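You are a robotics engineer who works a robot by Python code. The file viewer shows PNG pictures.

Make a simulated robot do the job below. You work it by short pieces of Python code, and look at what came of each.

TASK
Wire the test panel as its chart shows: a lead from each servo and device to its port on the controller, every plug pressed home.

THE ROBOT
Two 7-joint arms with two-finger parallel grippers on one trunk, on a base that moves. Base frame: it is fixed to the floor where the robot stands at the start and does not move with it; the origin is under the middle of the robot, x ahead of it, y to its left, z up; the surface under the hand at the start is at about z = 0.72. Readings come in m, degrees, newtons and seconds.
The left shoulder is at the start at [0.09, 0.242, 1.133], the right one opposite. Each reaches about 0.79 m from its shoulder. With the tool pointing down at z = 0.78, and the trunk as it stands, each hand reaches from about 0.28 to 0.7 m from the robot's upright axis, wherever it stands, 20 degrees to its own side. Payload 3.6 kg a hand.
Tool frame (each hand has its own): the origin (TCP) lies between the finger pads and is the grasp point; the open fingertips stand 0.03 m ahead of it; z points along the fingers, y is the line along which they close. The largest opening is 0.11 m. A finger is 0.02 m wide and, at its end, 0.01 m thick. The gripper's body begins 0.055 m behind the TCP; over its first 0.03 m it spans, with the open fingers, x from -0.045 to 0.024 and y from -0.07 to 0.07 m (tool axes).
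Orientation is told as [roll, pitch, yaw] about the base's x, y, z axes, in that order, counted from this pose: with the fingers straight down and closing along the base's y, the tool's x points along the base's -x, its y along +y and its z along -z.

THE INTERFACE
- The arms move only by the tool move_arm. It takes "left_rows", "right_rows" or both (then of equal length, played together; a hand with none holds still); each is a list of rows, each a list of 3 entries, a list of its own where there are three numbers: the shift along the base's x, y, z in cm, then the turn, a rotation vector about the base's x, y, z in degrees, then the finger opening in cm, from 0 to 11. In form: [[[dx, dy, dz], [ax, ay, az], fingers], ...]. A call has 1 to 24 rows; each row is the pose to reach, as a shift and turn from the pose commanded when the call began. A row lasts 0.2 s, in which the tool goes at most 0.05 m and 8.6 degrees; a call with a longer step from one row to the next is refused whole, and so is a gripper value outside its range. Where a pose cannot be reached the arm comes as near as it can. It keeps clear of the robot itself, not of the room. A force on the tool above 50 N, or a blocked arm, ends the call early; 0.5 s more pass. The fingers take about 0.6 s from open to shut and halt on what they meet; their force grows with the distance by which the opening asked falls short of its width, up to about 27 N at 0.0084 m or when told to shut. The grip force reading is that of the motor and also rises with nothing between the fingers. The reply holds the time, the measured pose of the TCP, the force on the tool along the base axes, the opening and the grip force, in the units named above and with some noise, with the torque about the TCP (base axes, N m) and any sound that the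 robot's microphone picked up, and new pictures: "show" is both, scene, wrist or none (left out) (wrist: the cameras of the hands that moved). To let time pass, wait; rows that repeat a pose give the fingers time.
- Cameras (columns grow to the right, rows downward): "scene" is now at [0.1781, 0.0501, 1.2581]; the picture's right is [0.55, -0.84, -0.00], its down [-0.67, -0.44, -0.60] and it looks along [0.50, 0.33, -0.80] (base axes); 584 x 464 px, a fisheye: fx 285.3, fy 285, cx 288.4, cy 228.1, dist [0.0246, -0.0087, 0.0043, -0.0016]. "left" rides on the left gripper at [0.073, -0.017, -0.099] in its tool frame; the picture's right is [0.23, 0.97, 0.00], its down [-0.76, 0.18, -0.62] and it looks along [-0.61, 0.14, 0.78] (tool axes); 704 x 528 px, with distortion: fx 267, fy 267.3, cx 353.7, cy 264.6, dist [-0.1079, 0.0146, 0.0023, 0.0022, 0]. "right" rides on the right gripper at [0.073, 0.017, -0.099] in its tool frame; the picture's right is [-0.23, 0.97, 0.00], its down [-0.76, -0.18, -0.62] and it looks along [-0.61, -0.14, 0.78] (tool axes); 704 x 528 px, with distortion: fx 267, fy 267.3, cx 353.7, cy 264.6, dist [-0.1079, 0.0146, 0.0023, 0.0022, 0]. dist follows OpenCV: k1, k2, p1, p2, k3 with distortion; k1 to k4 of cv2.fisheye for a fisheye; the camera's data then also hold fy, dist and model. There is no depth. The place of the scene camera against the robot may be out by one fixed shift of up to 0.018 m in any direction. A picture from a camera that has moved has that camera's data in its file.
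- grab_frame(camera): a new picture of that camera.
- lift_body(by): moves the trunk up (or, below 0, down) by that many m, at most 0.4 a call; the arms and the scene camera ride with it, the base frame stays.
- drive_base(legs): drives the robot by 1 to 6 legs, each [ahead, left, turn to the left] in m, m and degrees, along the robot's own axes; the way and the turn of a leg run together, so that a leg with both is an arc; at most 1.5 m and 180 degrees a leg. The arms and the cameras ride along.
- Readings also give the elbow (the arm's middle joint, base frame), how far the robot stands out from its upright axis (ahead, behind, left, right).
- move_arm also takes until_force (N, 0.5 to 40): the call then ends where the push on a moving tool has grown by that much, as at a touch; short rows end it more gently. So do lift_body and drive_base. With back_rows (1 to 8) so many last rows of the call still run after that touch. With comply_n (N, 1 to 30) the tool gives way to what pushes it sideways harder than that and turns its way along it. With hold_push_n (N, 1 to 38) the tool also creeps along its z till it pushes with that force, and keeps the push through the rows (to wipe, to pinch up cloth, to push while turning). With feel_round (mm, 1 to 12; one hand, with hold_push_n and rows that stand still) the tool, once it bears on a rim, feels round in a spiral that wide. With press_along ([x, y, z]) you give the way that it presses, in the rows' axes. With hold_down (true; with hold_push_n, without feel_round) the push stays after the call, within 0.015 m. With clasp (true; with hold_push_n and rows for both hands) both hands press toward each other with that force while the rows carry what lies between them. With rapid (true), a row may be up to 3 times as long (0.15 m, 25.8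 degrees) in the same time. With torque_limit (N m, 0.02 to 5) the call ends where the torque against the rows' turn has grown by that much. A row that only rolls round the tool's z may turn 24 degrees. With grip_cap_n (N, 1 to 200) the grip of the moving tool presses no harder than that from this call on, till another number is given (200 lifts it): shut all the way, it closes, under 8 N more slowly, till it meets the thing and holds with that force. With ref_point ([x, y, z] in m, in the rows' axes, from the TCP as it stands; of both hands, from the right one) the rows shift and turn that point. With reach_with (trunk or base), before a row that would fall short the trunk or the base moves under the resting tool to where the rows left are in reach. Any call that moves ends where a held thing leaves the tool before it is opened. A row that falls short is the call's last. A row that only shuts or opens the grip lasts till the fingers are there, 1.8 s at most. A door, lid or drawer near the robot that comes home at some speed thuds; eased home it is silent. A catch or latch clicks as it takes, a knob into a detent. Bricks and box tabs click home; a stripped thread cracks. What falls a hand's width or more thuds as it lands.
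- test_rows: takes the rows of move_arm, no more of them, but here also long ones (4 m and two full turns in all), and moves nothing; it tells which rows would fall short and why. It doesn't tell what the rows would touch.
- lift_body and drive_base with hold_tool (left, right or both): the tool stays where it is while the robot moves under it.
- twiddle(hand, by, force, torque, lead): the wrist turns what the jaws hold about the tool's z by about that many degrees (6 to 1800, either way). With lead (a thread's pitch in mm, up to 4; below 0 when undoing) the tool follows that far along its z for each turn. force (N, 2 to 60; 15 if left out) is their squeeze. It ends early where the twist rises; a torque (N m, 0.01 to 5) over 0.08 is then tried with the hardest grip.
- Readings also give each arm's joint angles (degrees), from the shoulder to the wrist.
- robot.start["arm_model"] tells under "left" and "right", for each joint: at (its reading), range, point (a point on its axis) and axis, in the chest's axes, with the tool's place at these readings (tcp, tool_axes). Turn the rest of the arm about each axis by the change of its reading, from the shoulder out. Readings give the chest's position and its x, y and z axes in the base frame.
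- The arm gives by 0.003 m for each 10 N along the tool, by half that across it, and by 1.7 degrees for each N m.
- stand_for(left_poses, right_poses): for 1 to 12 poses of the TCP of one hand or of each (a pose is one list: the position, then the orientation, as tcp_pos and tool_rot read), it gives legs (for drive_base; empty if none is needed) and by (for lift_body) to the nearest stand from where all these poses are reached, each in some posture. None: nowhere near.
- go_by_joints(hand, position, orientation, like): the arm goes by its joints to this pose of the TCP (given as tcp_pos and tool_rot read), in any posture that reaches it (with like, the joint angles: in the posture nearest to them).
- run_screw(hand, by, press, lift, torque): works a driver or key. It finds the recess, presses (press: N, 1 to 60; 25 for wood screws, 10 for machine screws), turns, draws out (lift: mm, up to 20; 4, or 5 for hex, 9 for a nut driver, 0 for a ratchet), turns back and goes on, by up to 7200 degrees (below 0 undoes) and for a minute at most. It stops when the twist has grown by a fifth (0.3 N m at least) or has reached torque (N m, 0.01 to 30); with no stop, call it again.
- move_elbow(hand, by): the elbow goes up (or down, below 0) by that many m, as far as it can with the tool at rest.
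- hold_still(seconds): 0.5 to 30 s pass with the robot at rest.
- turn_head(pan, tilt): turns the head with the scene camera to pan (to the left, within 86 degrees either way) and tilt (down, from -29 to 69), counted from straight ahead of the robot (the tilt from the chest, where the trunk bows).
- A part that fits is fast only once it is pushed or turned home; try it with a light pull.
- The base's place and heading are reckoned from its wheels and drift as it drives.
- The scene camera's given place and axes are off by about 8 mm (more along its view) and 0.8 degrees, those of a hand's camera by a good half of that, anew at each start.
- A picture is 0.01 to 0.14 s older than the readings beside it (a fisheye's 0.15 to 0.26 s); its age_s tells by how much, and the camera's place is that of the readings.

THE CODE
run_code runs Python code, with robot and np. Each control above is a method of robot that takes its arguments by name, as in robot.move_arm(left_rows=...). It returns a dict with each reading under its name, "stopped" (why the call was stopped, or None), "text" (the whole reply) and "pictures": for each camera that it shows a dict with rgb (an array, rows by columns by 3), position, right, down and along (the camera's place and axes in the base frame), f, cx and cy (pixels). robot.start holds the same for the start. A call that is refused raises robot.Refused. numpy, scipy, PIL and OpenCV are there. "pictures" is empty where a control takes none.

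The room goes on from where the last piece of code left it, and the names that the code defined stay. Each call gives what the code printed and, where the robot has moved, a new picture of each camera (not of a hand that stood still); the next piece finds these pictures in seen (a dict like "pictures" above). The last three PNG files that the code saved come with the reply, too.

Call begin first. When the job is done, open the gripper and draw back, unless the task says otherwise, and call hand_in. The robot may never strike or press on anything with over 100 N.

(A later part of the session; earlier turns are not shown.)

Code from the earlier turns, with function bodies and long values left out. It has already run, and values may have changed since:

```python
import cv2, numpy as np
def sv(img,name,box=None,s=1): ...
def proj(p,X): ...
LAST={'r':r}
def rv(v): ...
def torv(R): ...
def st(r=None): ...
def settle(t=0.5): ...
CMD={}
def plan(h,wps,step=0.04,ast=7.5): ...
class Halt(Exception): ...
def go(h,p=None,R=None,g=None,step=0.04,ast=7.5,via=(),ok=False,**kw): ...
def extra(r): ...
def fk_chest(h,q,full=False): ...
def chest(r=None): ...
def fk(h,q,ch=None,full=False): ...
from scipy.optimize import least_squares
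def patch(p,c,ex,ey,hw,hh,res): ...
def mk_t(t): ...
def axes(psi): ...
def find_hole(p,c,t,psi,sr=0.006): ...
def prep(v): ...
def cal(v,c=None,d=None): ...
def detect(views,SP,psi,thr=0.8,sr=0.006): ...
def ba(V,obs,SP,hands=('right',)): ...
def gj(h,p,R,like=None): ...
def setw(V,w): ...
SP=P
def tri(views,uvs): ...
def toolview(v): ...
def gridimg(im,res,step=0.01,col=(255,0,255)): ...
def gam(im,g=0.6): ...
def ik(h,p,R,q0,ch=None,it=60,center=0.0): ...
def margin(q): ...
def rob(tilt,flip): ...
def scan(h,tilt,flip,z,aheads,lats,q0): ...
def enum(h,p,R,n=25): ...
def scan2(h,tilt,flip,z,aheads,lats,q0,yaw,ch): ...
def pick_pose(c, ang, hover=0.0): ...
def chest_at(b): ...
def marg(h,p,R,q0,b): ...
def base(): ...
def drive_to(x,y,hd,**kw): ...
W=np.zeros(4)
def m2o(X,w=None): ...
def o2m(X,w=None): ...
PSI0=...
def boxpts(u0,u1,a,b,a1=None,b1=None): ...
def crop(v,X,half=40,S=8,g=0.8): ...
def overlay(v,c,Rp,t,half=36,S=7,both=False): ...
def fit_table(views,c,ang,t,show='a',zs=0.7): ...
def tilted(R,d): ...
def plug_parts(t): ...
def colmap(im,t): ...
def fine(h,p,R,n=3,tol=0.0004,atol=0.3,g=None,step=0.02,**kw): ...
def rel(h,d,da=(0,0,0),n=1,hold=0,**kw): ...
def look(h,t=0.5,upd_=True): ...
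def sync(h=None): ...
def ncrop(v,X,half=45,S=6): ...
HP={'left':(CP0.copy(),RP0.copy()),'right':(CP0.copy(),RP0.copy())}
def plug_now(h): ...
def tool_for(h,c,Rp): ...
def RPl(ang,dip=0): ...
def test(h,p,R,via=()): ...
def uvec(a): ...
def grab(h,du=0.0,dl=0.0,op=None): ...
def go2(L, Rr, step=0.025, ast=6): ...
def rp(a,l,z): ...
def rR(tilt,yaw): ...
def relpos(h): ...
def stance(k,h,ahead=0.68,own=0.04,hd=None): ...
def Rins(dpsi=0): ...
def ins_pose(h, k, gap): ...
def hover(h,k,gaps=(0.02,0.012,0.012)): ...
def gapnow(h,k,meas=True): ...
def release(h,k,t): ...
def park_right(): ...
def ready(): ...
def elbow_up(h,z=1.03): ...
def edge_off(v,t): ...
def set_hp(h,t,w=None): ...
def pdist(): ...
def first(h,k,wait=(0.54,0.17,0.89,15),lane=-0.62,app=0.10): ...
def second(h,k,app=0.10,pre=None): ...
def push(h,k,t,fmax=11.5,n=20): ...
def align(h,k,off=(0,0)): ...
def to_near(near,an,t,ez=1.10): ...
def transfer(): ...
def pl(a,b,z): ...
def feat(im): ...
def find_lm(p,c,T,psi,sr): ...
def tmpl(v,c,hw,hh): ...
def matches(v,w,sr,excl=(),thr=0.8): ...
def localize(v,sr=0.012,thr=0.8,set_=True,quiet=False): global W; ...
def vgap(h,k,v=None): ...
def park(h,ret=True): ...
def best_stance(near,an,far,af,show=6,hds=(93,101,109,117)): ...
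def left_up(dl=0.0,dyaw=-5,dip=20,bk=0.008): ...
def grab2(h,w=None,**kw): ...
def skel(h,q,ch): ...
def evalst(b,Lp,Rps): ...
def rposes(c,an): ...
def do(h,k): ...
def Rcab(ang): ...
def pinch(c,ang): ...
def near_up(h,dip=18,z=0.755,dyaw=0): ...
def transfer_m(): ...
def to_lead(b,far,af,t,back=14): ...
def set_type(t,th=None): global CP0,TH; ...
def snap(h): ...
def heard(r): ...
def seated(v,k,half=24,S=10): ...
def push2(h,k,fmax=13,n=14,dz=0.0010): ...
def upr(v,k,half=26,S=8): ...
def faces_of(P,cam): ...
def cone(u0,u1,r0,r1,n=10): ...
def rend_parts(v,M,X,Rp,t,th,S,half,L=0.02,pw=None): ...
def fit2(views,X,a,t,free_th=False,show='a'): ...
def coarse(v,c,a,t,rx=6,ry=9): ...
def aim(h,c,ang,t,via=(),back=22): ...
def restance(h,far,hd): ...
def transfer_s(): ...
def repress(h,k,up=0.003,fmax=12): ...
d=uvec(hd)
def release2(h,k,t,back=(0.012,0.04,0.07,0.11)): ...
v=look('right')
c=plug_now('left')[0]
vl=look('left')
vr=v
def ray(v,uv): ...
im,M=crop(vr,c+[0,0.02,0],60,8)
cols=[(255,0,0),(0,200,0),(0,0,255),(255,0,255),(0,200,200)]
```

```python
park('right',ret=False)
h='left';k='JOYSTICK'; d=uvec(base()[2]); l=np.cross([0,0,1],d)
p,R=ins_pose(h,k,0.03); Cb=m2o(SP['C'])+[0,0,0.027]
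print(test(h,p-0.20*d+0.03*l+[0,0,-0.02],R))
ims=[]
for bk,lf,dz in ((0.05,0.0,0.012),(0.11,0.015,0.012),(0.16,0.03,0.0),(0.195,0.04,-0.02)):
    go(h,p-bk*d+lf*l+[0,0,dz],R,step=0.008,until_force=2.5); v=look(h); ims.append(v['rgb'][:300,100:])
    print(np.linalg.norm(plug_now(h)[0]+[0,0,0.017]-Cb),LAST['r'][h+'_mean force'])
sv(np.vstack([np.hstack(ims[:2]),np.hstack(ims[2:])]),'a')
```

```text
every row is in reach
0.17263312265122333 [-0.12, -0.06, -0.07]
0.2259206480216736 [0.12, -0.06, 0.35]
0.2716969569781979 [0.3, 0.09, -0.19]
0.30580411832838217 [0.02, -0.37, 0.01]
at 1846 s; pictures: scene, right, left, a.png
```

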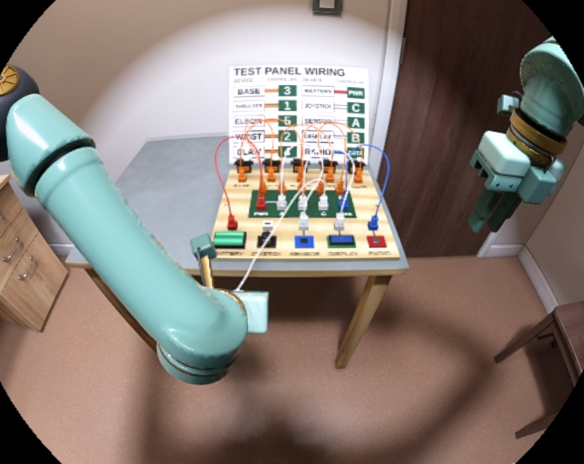

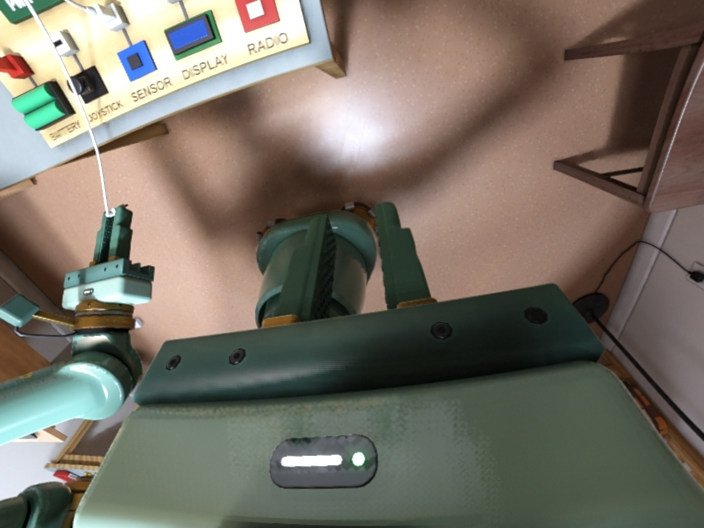

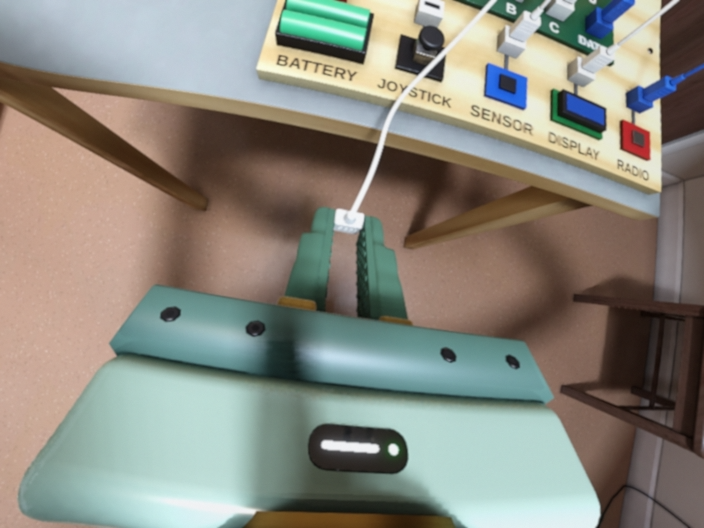

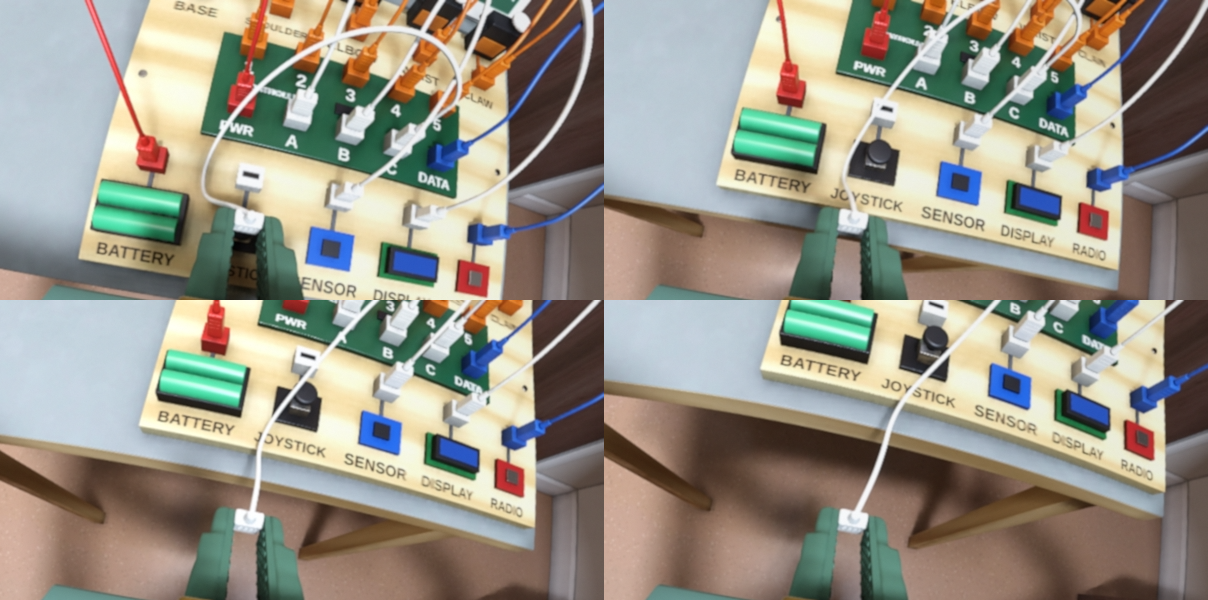

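```python
vl=look('left'); vr=look('right'); vs_=snap('scene')
def dens(P,n=40):
    P=np.array(P,float); return np.vstack([np.linspace(a,b,n) for a,b in zip(P[:-1],P[1:])])
def tri(v1,pts,v2,poly):
    Q=dens(poly); out=[]
    for uv in pts:
        dr=ray(v1,uv); P=v1['position']+np.arange(0.08,0.45,0.001)[:,None]*dr
        e=np.linalg.norm(proj(v2,P)[:,None]-Q[None],axis=2).min(1); i=e.argmin()
        print(uv,np.round(rv([0,0,-PSI0-W[3]])@(P[i]-m2o(SP['JOYSTICK']))*1000),round(e[i],1)); out.append(P[i])
    return out
_=tri(vl,[(353,210),(366,185),(378,158),(385,130),(395,106),(420,78),(455,42),(492,3)],vr,[(111,214),(104,180),(97,148),(86,115),(72,86),(55,50),(38,18),(28,0)])
print(rv([0,0,-PSI0-W[3]])@(plug_now('left')[0]+[0,0,0.017]-m2o(SP['JOYSTICK']))*1000)
sv(vs_['rgb'],'a',(180,120,420,330),4); sv(vr['rgb'],'b',(0,0,240,260),4)
```

```text
(353, 210) [ -37. -190.   25.] 0.3
(366, 185) [ -31. -173.   21.] 0.3
(378, 158) [ -26. -152.   16.] 0.4
(385, 130) [ -23. -127.    7.] 0.4
(395, 106) [ -19. -105.    4.] 0.2
(420, 78) [ -5. -83.  10.] 0.2
(455, 42) [ 12. -57.  24.] 0.2
(492, 3) [ 30. -28.  37.] 0.5
[ -38.3866 -195.8164   37.2998]
at 1847 s; pictures: scene, a.png, b.png
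```

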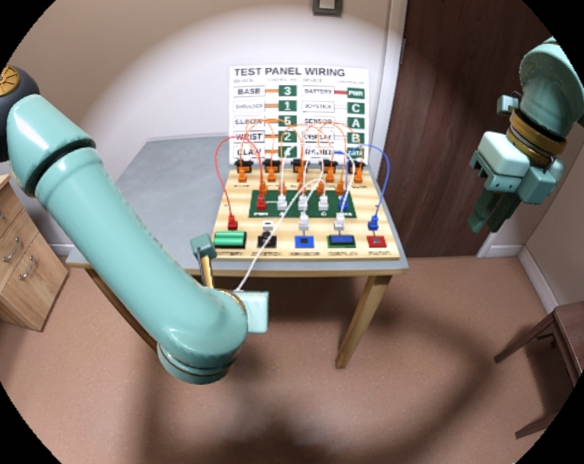

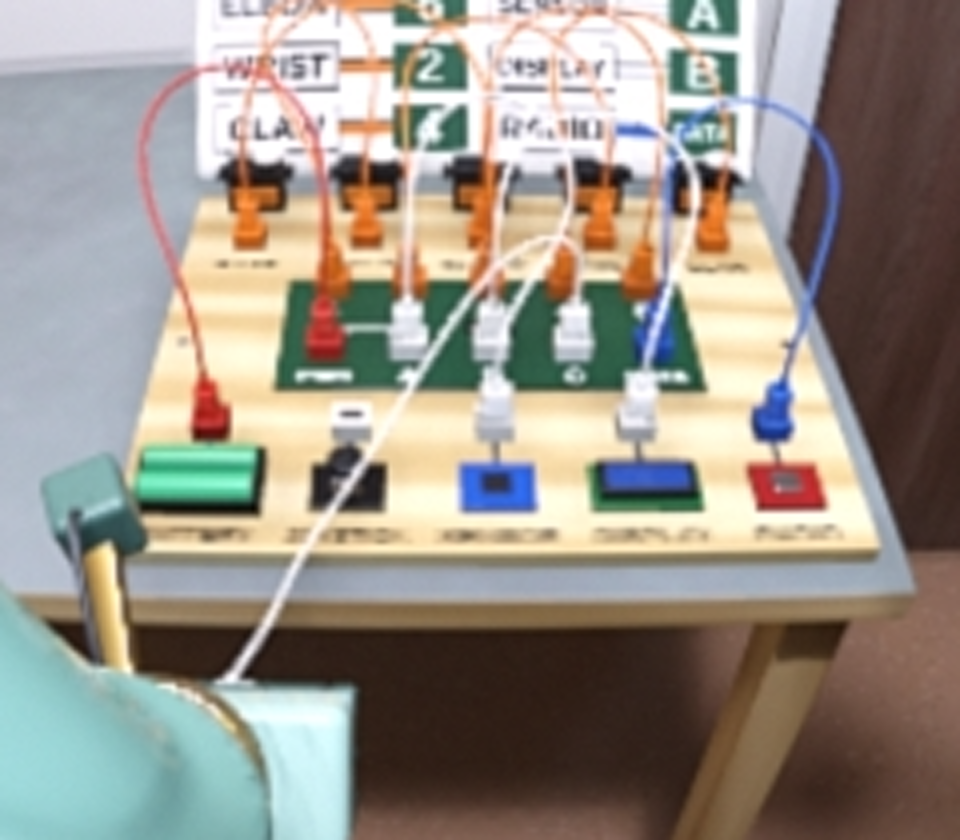

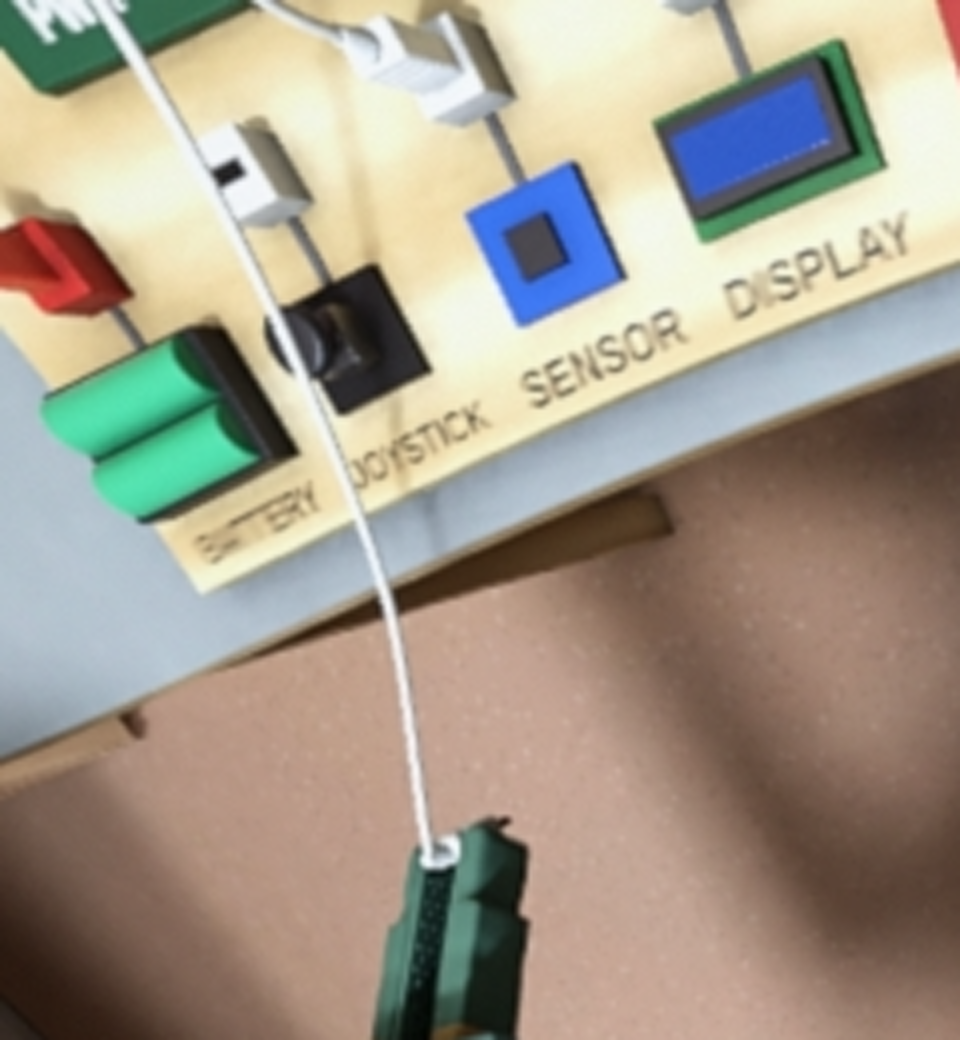

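```python
def piv_pose(h,P,Rt):
    Rp=Rt@HP[h][1]; c=np.array(P)+0.017*Rp[:,0]
    return c-Rt@HP[h][0],Rt
P0=plug_now('left')[0]+[0,0,0.017]; P1=P0+[0,0,0.04]
R0=CMD['left'][1].copy(); ax=np.cross(d,[0,0,1])
ims=[]
for tl in (0,-25,-50,-75):
    Rt=rv(ax*tl)@R0; pp,_=piv_pose('left',P1,Rt); tx=test('left',pp,Rt)
    if 'every' not in tx: print(tl,tx); break
    go('left',pp,Rt,step=0.012,ast=4,until_force=2.5); v=look('left'); ims.append(v['rgb'][:280,200:560])
    print(tl,Rt[:,2],LAST['r']['left_mean force'],np.linalg.norm(P1-Cb))
sv(np.hstack(ims),'a'); sv(snap('right')['rgb'],'b',(0,0,240,260),4)
```

```text
Traceback (most recent call last):
  File "code158", line 10, in <module>
    go('left',pp,Rt,step=0.012,ast=4,until_force=2.5); v=look('left'); ims.append(v['rgb'][:280,200:560])
    ~~^^^^^^^^^^^^^^^^^^^^^^^^^^^^^^^^^^^^^^^^^^^^^^^
  File "code9", line 18, in go
    raise Halt(msg)
Halt: SHORT left [-1.0054 -1.1642  1.9282] 99.8 left joints allow a turn about the tool's z of: [320.0, -70.0]
at 1849 s; pictures: scene, left
```

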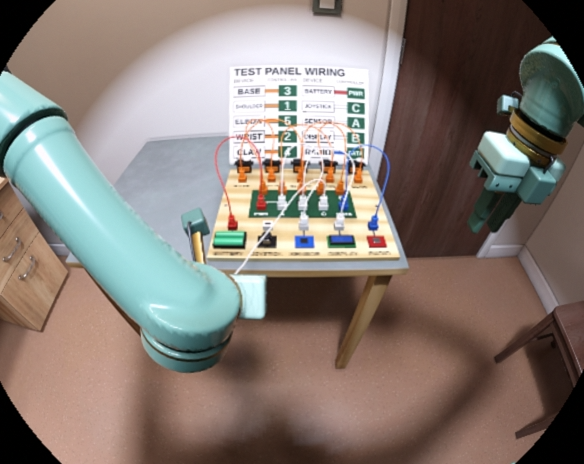

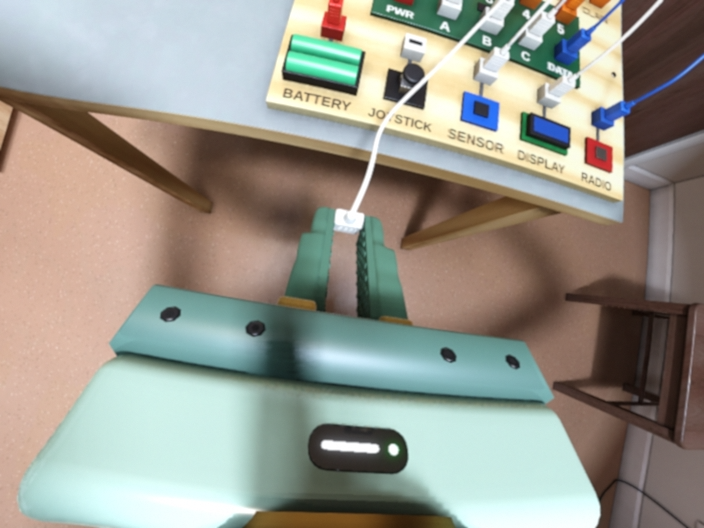

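```python
Rkeep=R0.copy(); R0=np.diag([-1.,1.,-1.])
settle(); sync(); print('err',np.linalg.norm(torv(CMD['left'][1]@Rkeep.T)),CMD['left'][0],np.round(CMD['right'][1],2))
assert np.linalg.norm(torv(CMD['left'][1]@Rkeep.T))<2
ims=[]
for tl in (0,-25,-50,-75):
    Rt=rv(ax*tl)@Rkeep; pp,_=piv_pose('left',P1,Rt); print(tl,Rt[:,2]); assert tl==0 or Rt[:,2]@d<Rkeep[:,2]@d
    tx=test('left',pp,Rt)
    if 'every' not in tx: print(tl,tx); break
    go('left',pp,Rt,step=0.012,ast=4,until_force=2.5); v=look('left'); ims.append(v['rgb'][:280,200:560])
    print(LAST['r']['left_mean force'],np.linalg.norm(P1-Cb))
sv(np.hstack(ims),'a'); sv(snap('right')['rgb'],'b',(0,0,240,260),4)
```

```text
err 0.19980821416989783 [ 0.7457 -0.1509  0.8267] [[ 0.04  1.    0.  ]
 [ 1.   -0.04  0.09]
 [ 0.09 -0.   -1.  ]]
0 [ 0.0322  0.6667 -0.7447]
[-0.1, 0.19, -0.13] 0.30921519800491476
-25 [ 0.0164  0.2898 -0.957 ]
[-0.14, -0.34, 0.18] 0.30921519800491476
-50 [-0.0017 -0.1415 -0.9899]
[0.35, -0.12, -0.33] 0.30921519800491476
-75 [-0.0187 -0.5462 -0.8374]
[-0.12, 0.29, -0.08] 0.30921519800491476
at 1858 s; pictures: scene, left, a.png, b.png
```

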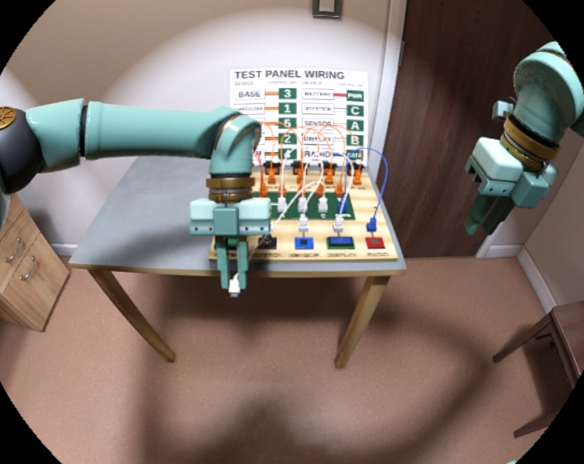

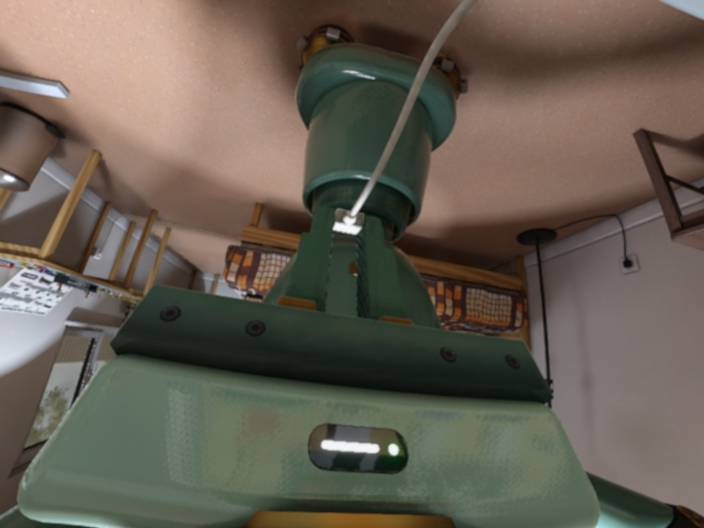

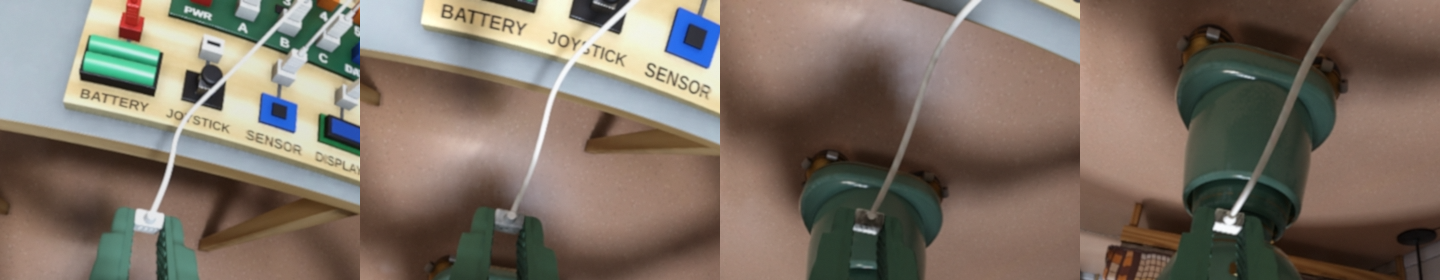

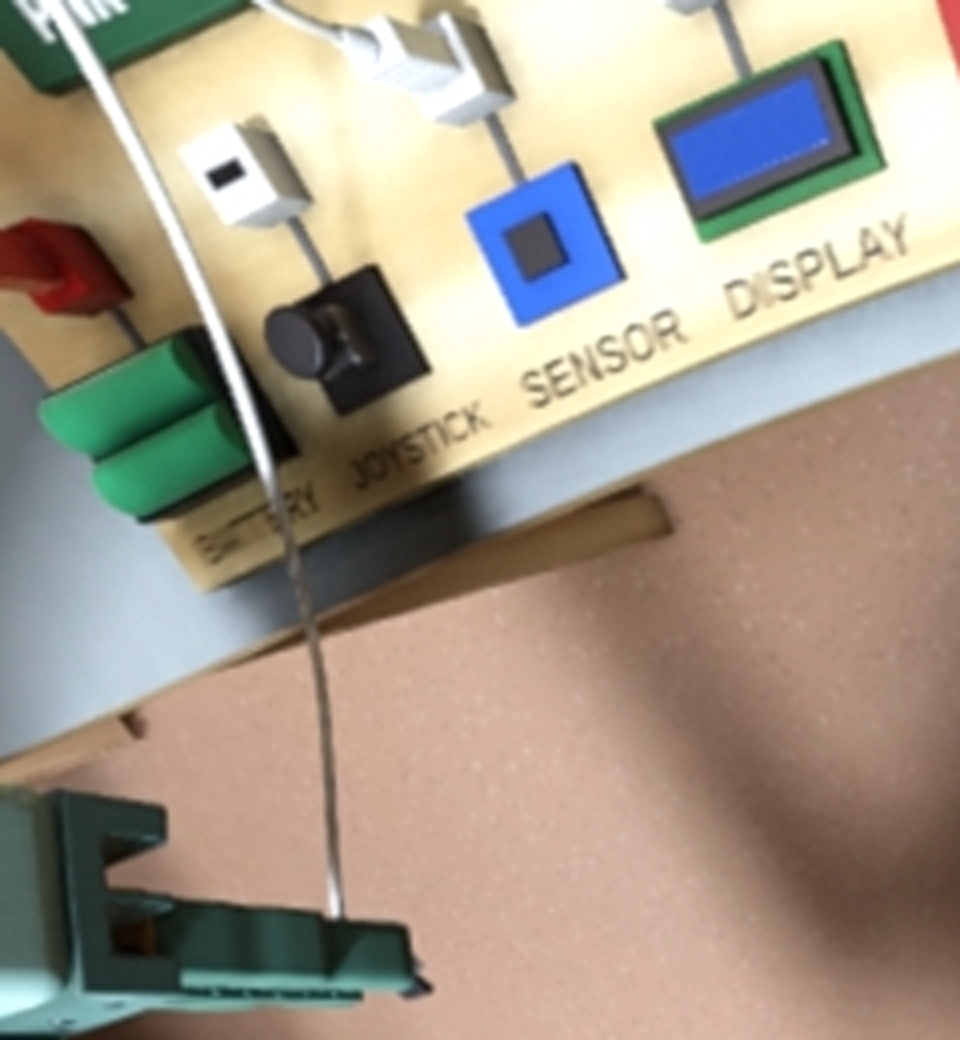

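```python
for tl in (-40,0):
    Rt=rv(ax*tl)@Rkeep; pp,_=piv_pose('left',P1,Rt); go('left',pp,Rt,step=0.012,ast=4,until_force=2.5)
h='left';k='JOYSTICK'
p,R=ins_pose(h,k,0.03); ims=[]
for bk,lf,dz in ((0.15,0.03,-0.002),(0.10,0.015,-0.002),(0.05,0.005,-0.002),(0.0,0.0,-0.005)):
    go(h,p-bk*d+lf*l+[0,0,dz],R,step=0.008,until_force=2.5); v=look(h); ims.append(v['rgb'][:300,100:])
    if bk<0.11: localize(v,0.005); p,R=ins_pose(h,k,0.03)
    print(LAST['r'][h+'_mean force'])
sv(np.vstack([np.hstack(ims[:2]),np.hstack(ims[2:])]),'b')
sv(overlay(toolview(v),*HP[h],'w',both=True),'a'); print(edge_off(v,'w'))
```

```text
[-0.26, 0.2, -0.25]
loc [-44.9   8.7   0.6   2.7] [0.02 0.17] n 8 med 0.12 max 0.2
[0.03, -0.14, -0.07]
loc [-45.5   9.    0.3   2.7] [-0.07 -0.13] n 11 med 0.11 max 0.3
[0.0, -0.08, -0.2]
loc [-45.8   7.7   0.3   2.8] [-0.05 -0.14] n 14 med 0.09 max 0.7
[-0.13, 0.34, 0.04]
[np.float64(-0.5), np.float64(1.05)]
at 1875 s; pictures: scene, left, b.png, a.png
```

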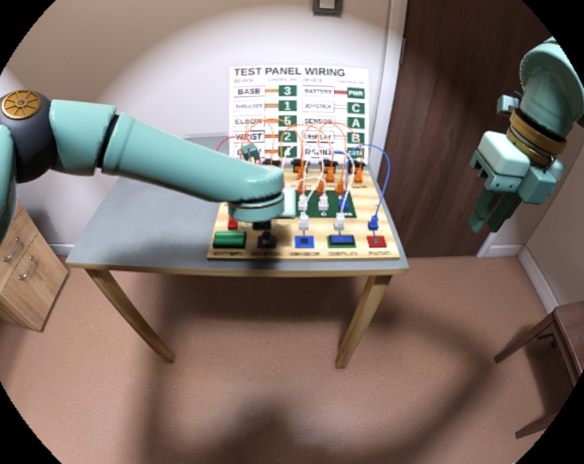

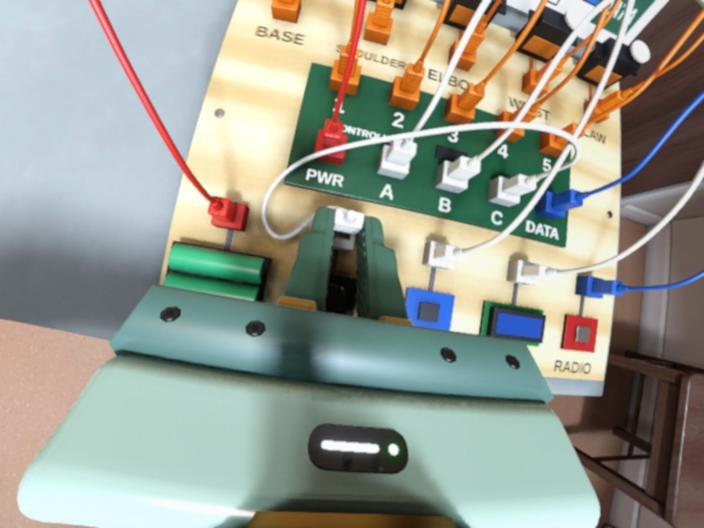

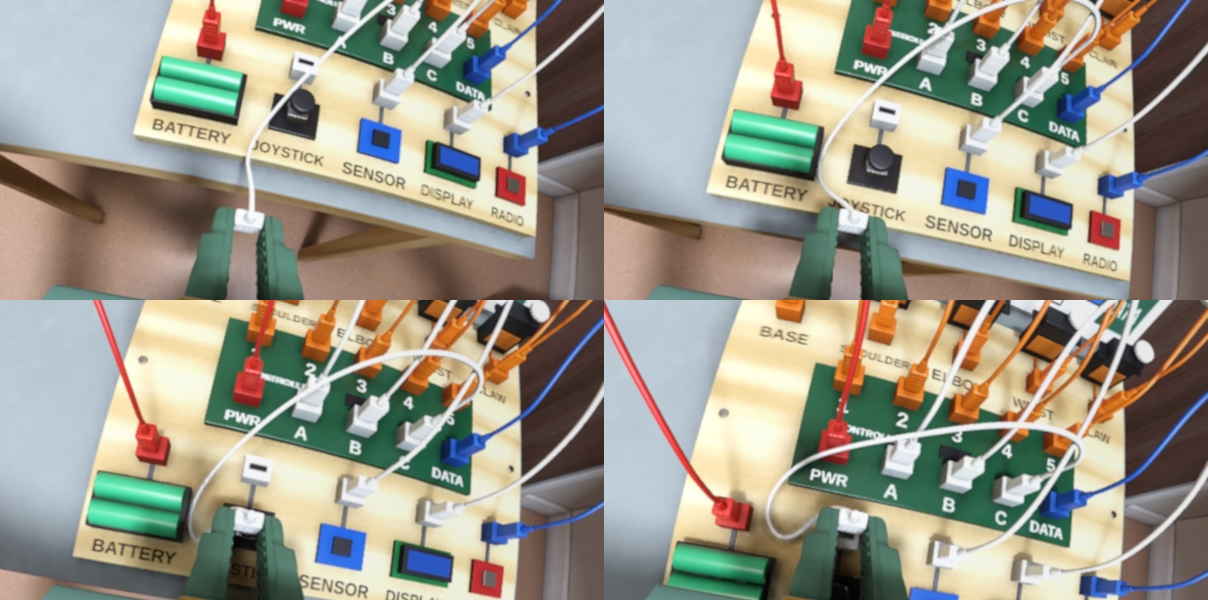

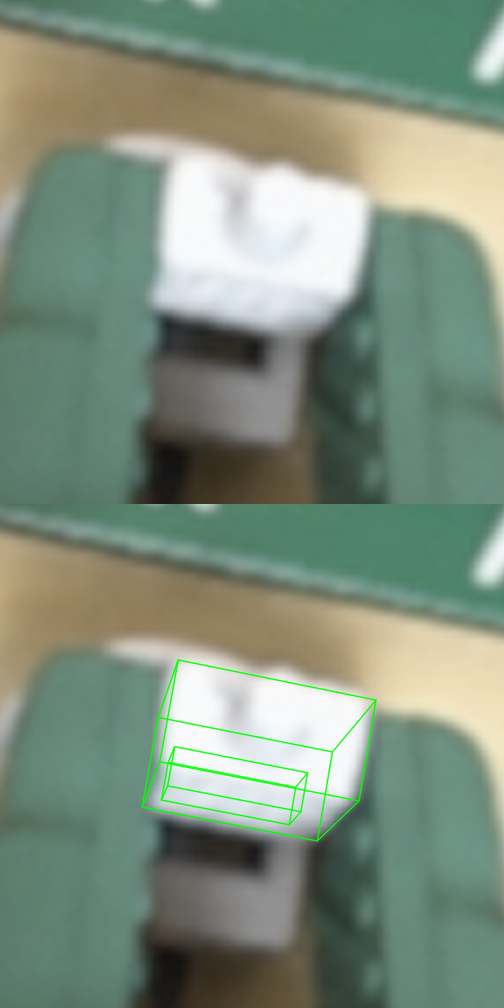

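```python
ims=[]
for bk,lf,dz in ((0.0,0.0,0.035),(-0.012,0.012,0.03),(-0.012,0.012,0.002),(0.0,0.0,-0.006)):
    go(h,p-bk*d+lf*l+[0,0,dz],R,step=0.008,until_force=2.5); v=look(h); ims.append(v['rgb'][60:300,200:500])
    print(LAST['r'][h+'_mean force'])
sv(np.vstack([np.hstack(ims[:2]),np.hstack(ims[2:])]),'b',None,2)
```

```text
[-0.1, 0.01, -0.09]
[-0.68, -0.05, 0.02]
[0.16, -0.15, -0.06]
[0.18, 0.54, 0.06]
at 1883 s; pictures: scene, left, b.png
```

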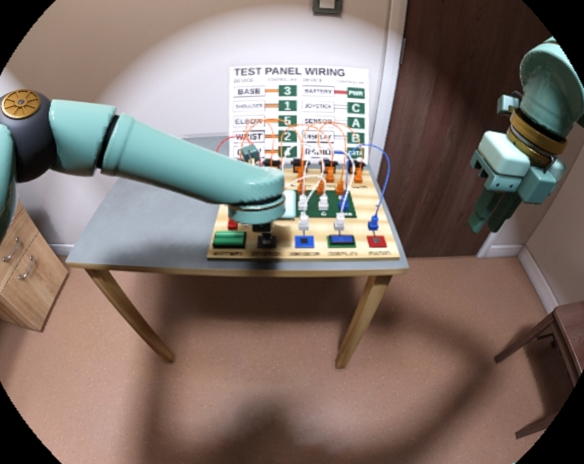

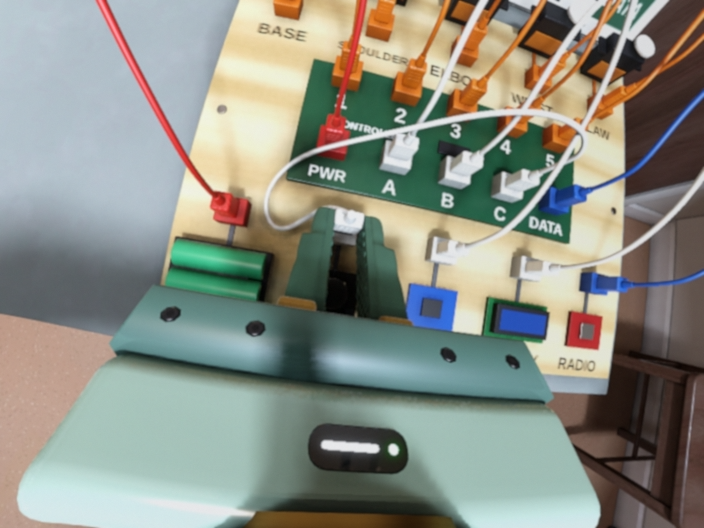

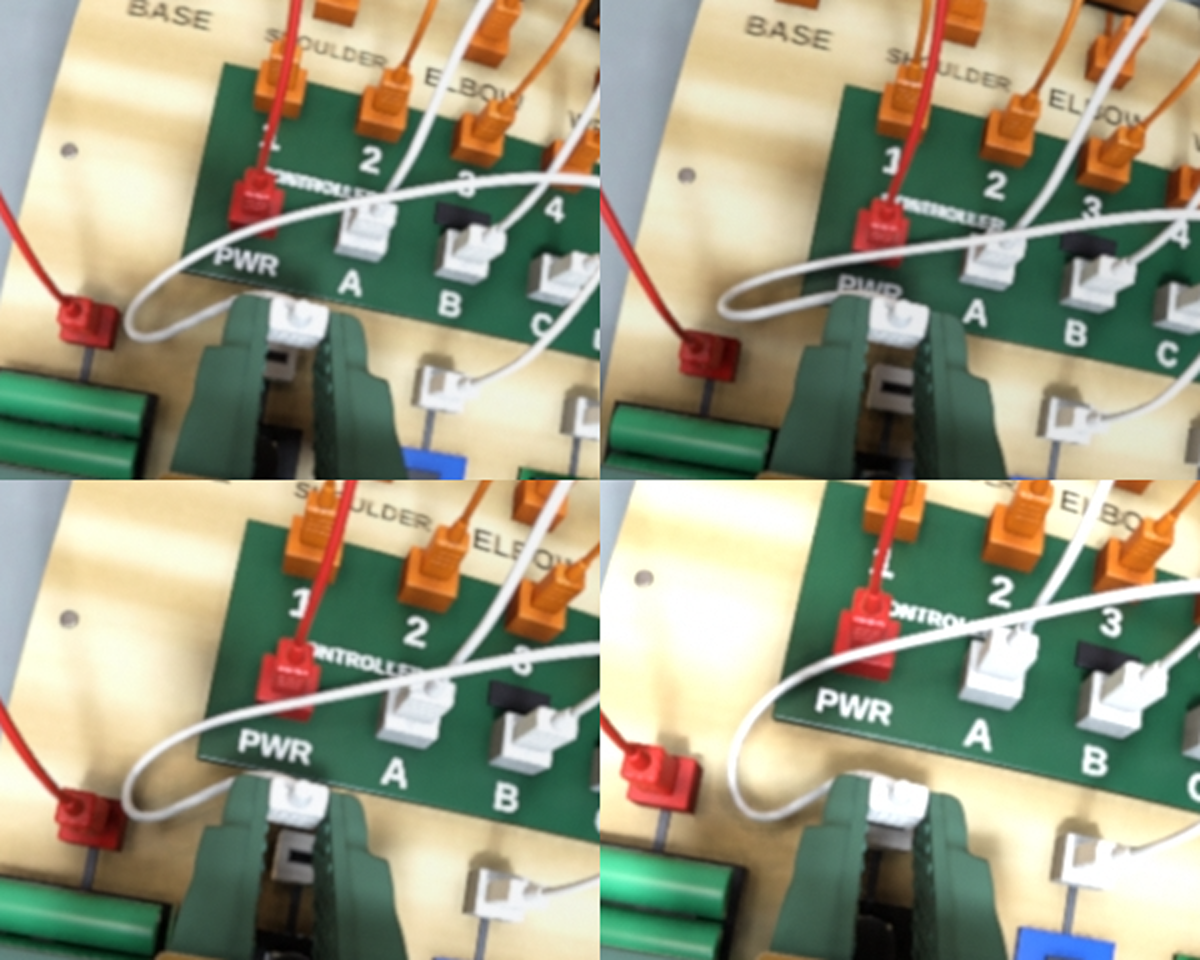

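```python
align('left','JOYSTICK'); sv(snap('left')['rgb'],'b',(230,120,430,290),5)
print(settle()['left_mean force'])
ok=push('left','JOYSTICK','w',fmax=11.5)
sv(snap('left')['rgb'],'c',(230,120,430,290),5)
```

```text
loc [-44.8   8.7   0.4   2.7] [-0.05 -0.1 ] n 12 med 0.11 max 0.2
vgap [-0.4 -0.9 11.7] 12
vgap [ 0.7  0.6 11.9] 12
vgap [ 0.6  0.7 12. ] 12
vgap [-0.5 -0.1 12.2] 12
[0.0, -0.06, -0.59]
STOPPED: stopped in row 8 (left hand): the force on the tool changed by as much as was asked; the commanded pose now lies on the row's line, as far along as the tool got
touch [ 0.32 -2.65 -0.45] [-1.1 -0.3  8.5] []
2.3N@8.1 4.8N@7.5 4.9N@6.0 5.7N@5.4 4.4N@3.1 4.7N@2.3* 5.8N@1.4 6.8N@1.4 8.5N@1.4 12.5N@1.2
ok True ['heard: snap'] [-1.12 -0.9  12.5 ] [-0.  -0.7  1.2]
at 1901 s; pictures: scene, left, b.png, a.png, c.png
```

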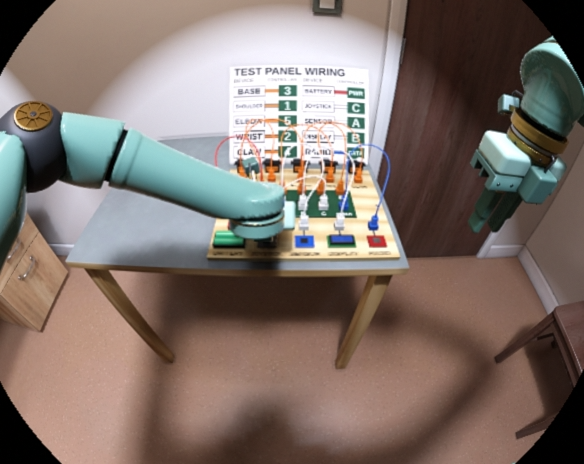

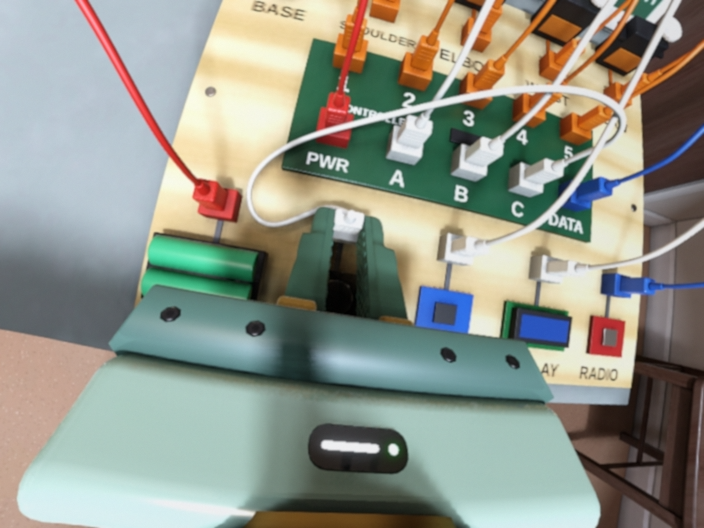

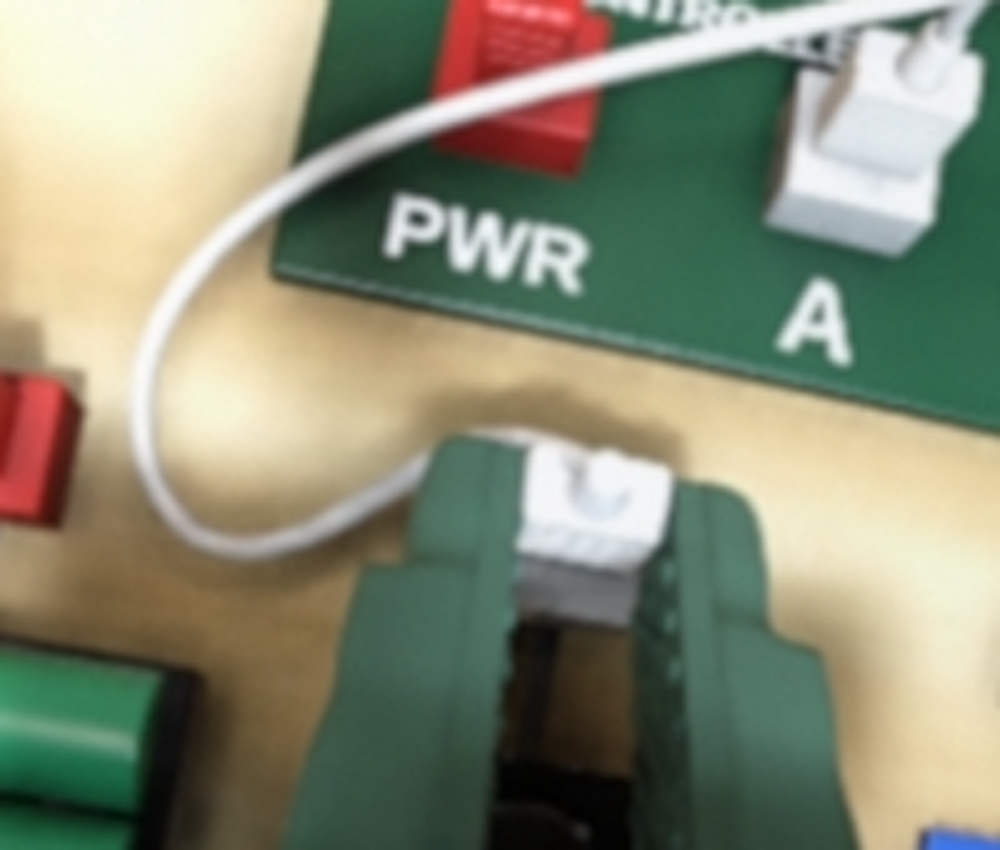

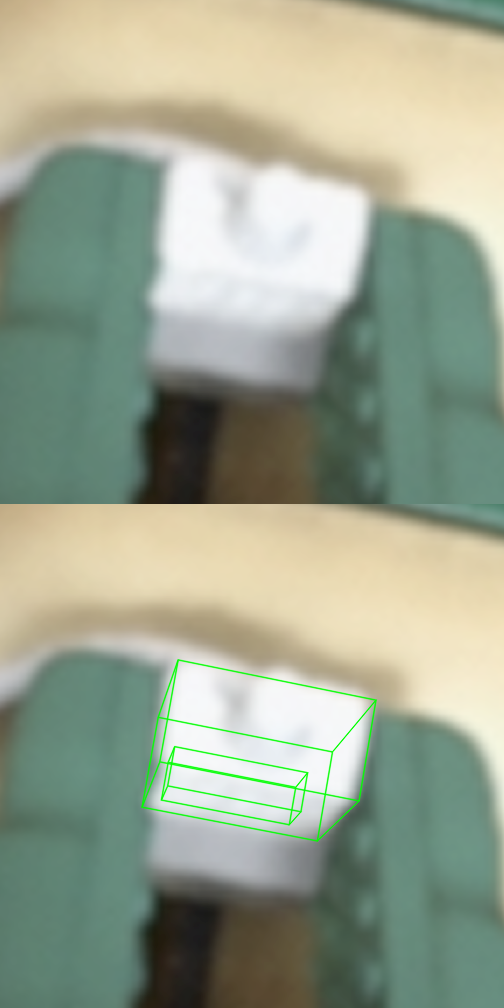

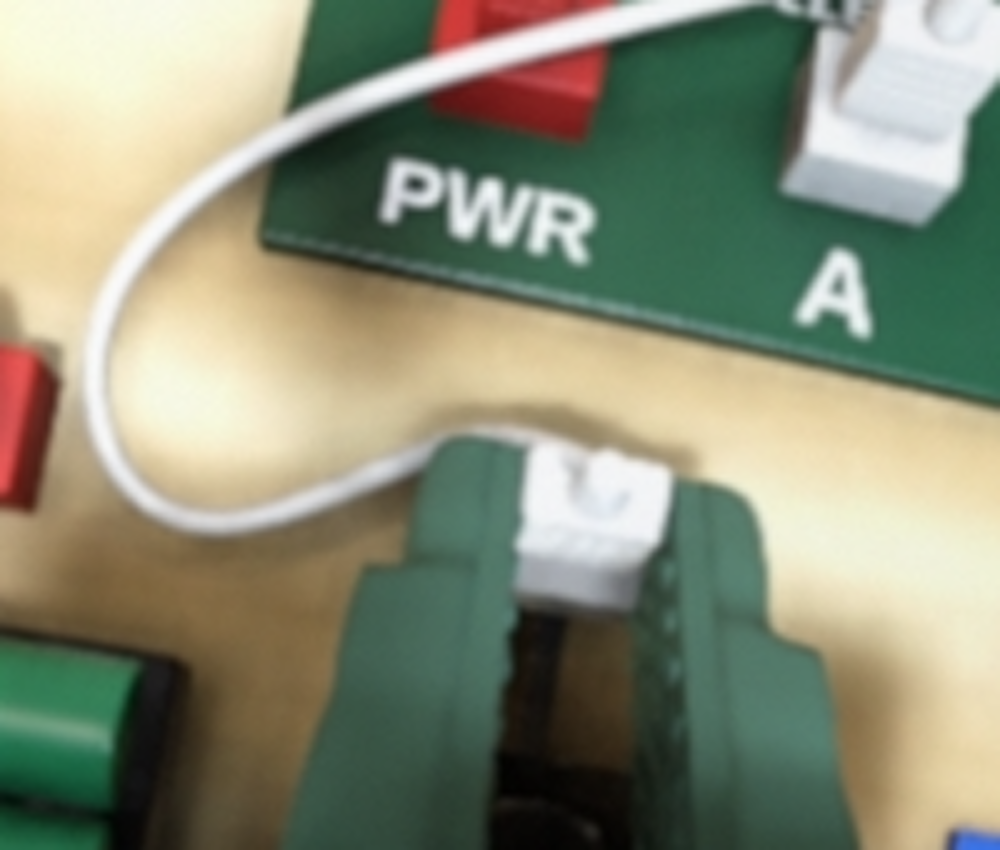

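```python
release2('left','JOYSTICK','w')
v=look('left'); localize(v,0.005)
sv(v['rgb'],'a',(200,0,700,260),3)
```

```text
open 0.025 [-0.27, -0.21, 0.25]
0.012 [0.18, 0.18, 0.33] []
0.04 [-0.22, 0.01, 0.16] []
0.07 [-0.09, 0.05, -0.04] []
0.11 [0.03, -0.35, -0.32] []
loc [-46.1   9.4  -0.7   2.8] [-0.03  0.  ] n 15 med 0.10 max 0.2
at 1916 s; pictures: scene, left, a.png
```

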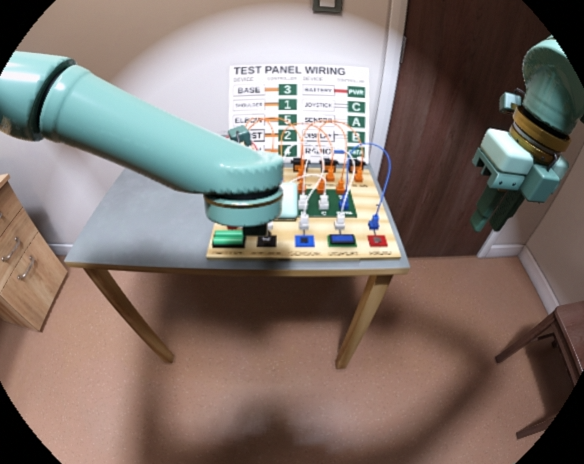

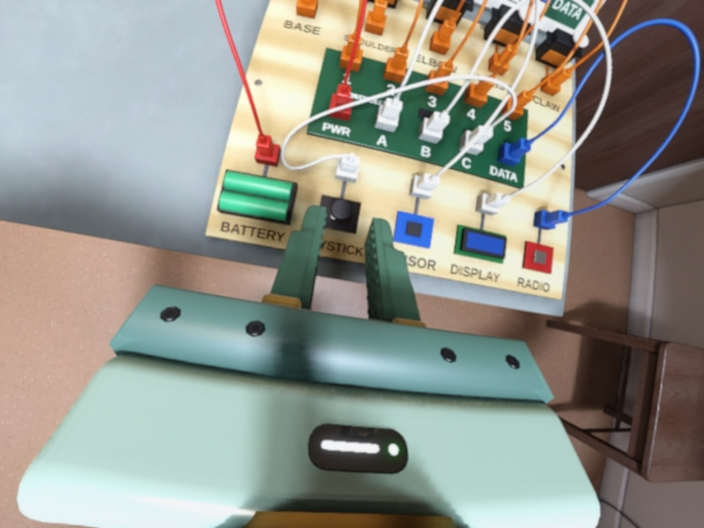

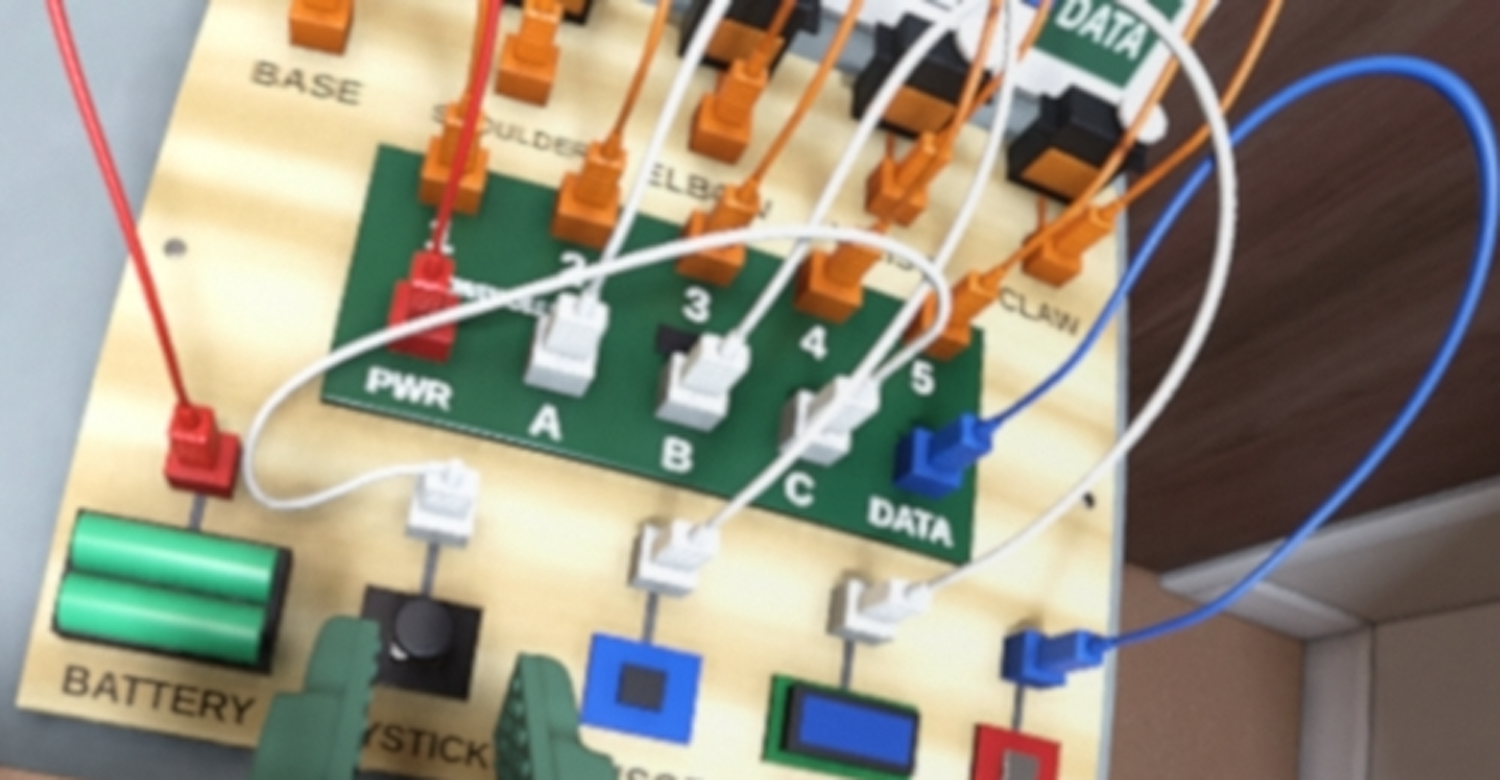

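```python
go('left',CMD['left'][0]-0.05*d+[0,0,0.03],step=0.015,until_force=3)
park('left',ret=False)
go('right',rp(0.48,-0.20,0.97),rR(10,-10),via=[(rp(0.47,-0.27,0.98),rR(0,-95))],g=0.5)
views=[]
def lowpose(px): return m2o(SP['SENSOR'])*[1,1,0]-0.075*d-px*l+[0,0,0.80]
go('right',lowpose(0.11)-0.05*d+[0,0,0.05],rR(48,0),step=0.03)
for px in (0.11,0.03,-0.04,-0.12):
    tx=test('right',lowpose(px),rR(48,0))
    if 'every' not in tx: print(px,tx); break
    go('right',lowpose(px),rR(48,0),step=0.012,until_force=3); views.append(look('right'))
A=[upr(views[i],k,22,7) for i,k in ((3,'BATTERY'),(2,'JOYSTICK'),(1,'SENSOR'),(1,'DISPLAY'),(0,'RADIO'))]
B=[upr(views[i],k,22,7) for i,k in ((3,'PWR'),(2,'A'),(1,'B'),(1,'C'),(0,'DATA'))]
C_=[upr(views[i],k,22,7) for i,k in ((2,'PWR'),(3,'A'),(2,'B'),(2,'C'),(1,'DATA'))]
sv(np.vstack([np.hstack(A),np.hstack(B),np.hstack(C_)]),'a')
sv(views[1]['rgb'][::-1,::-1][200:].copy(),'b',None,2)
```

```text
at 1945 s; pictures: scene, right, left, a.png, b.png
```

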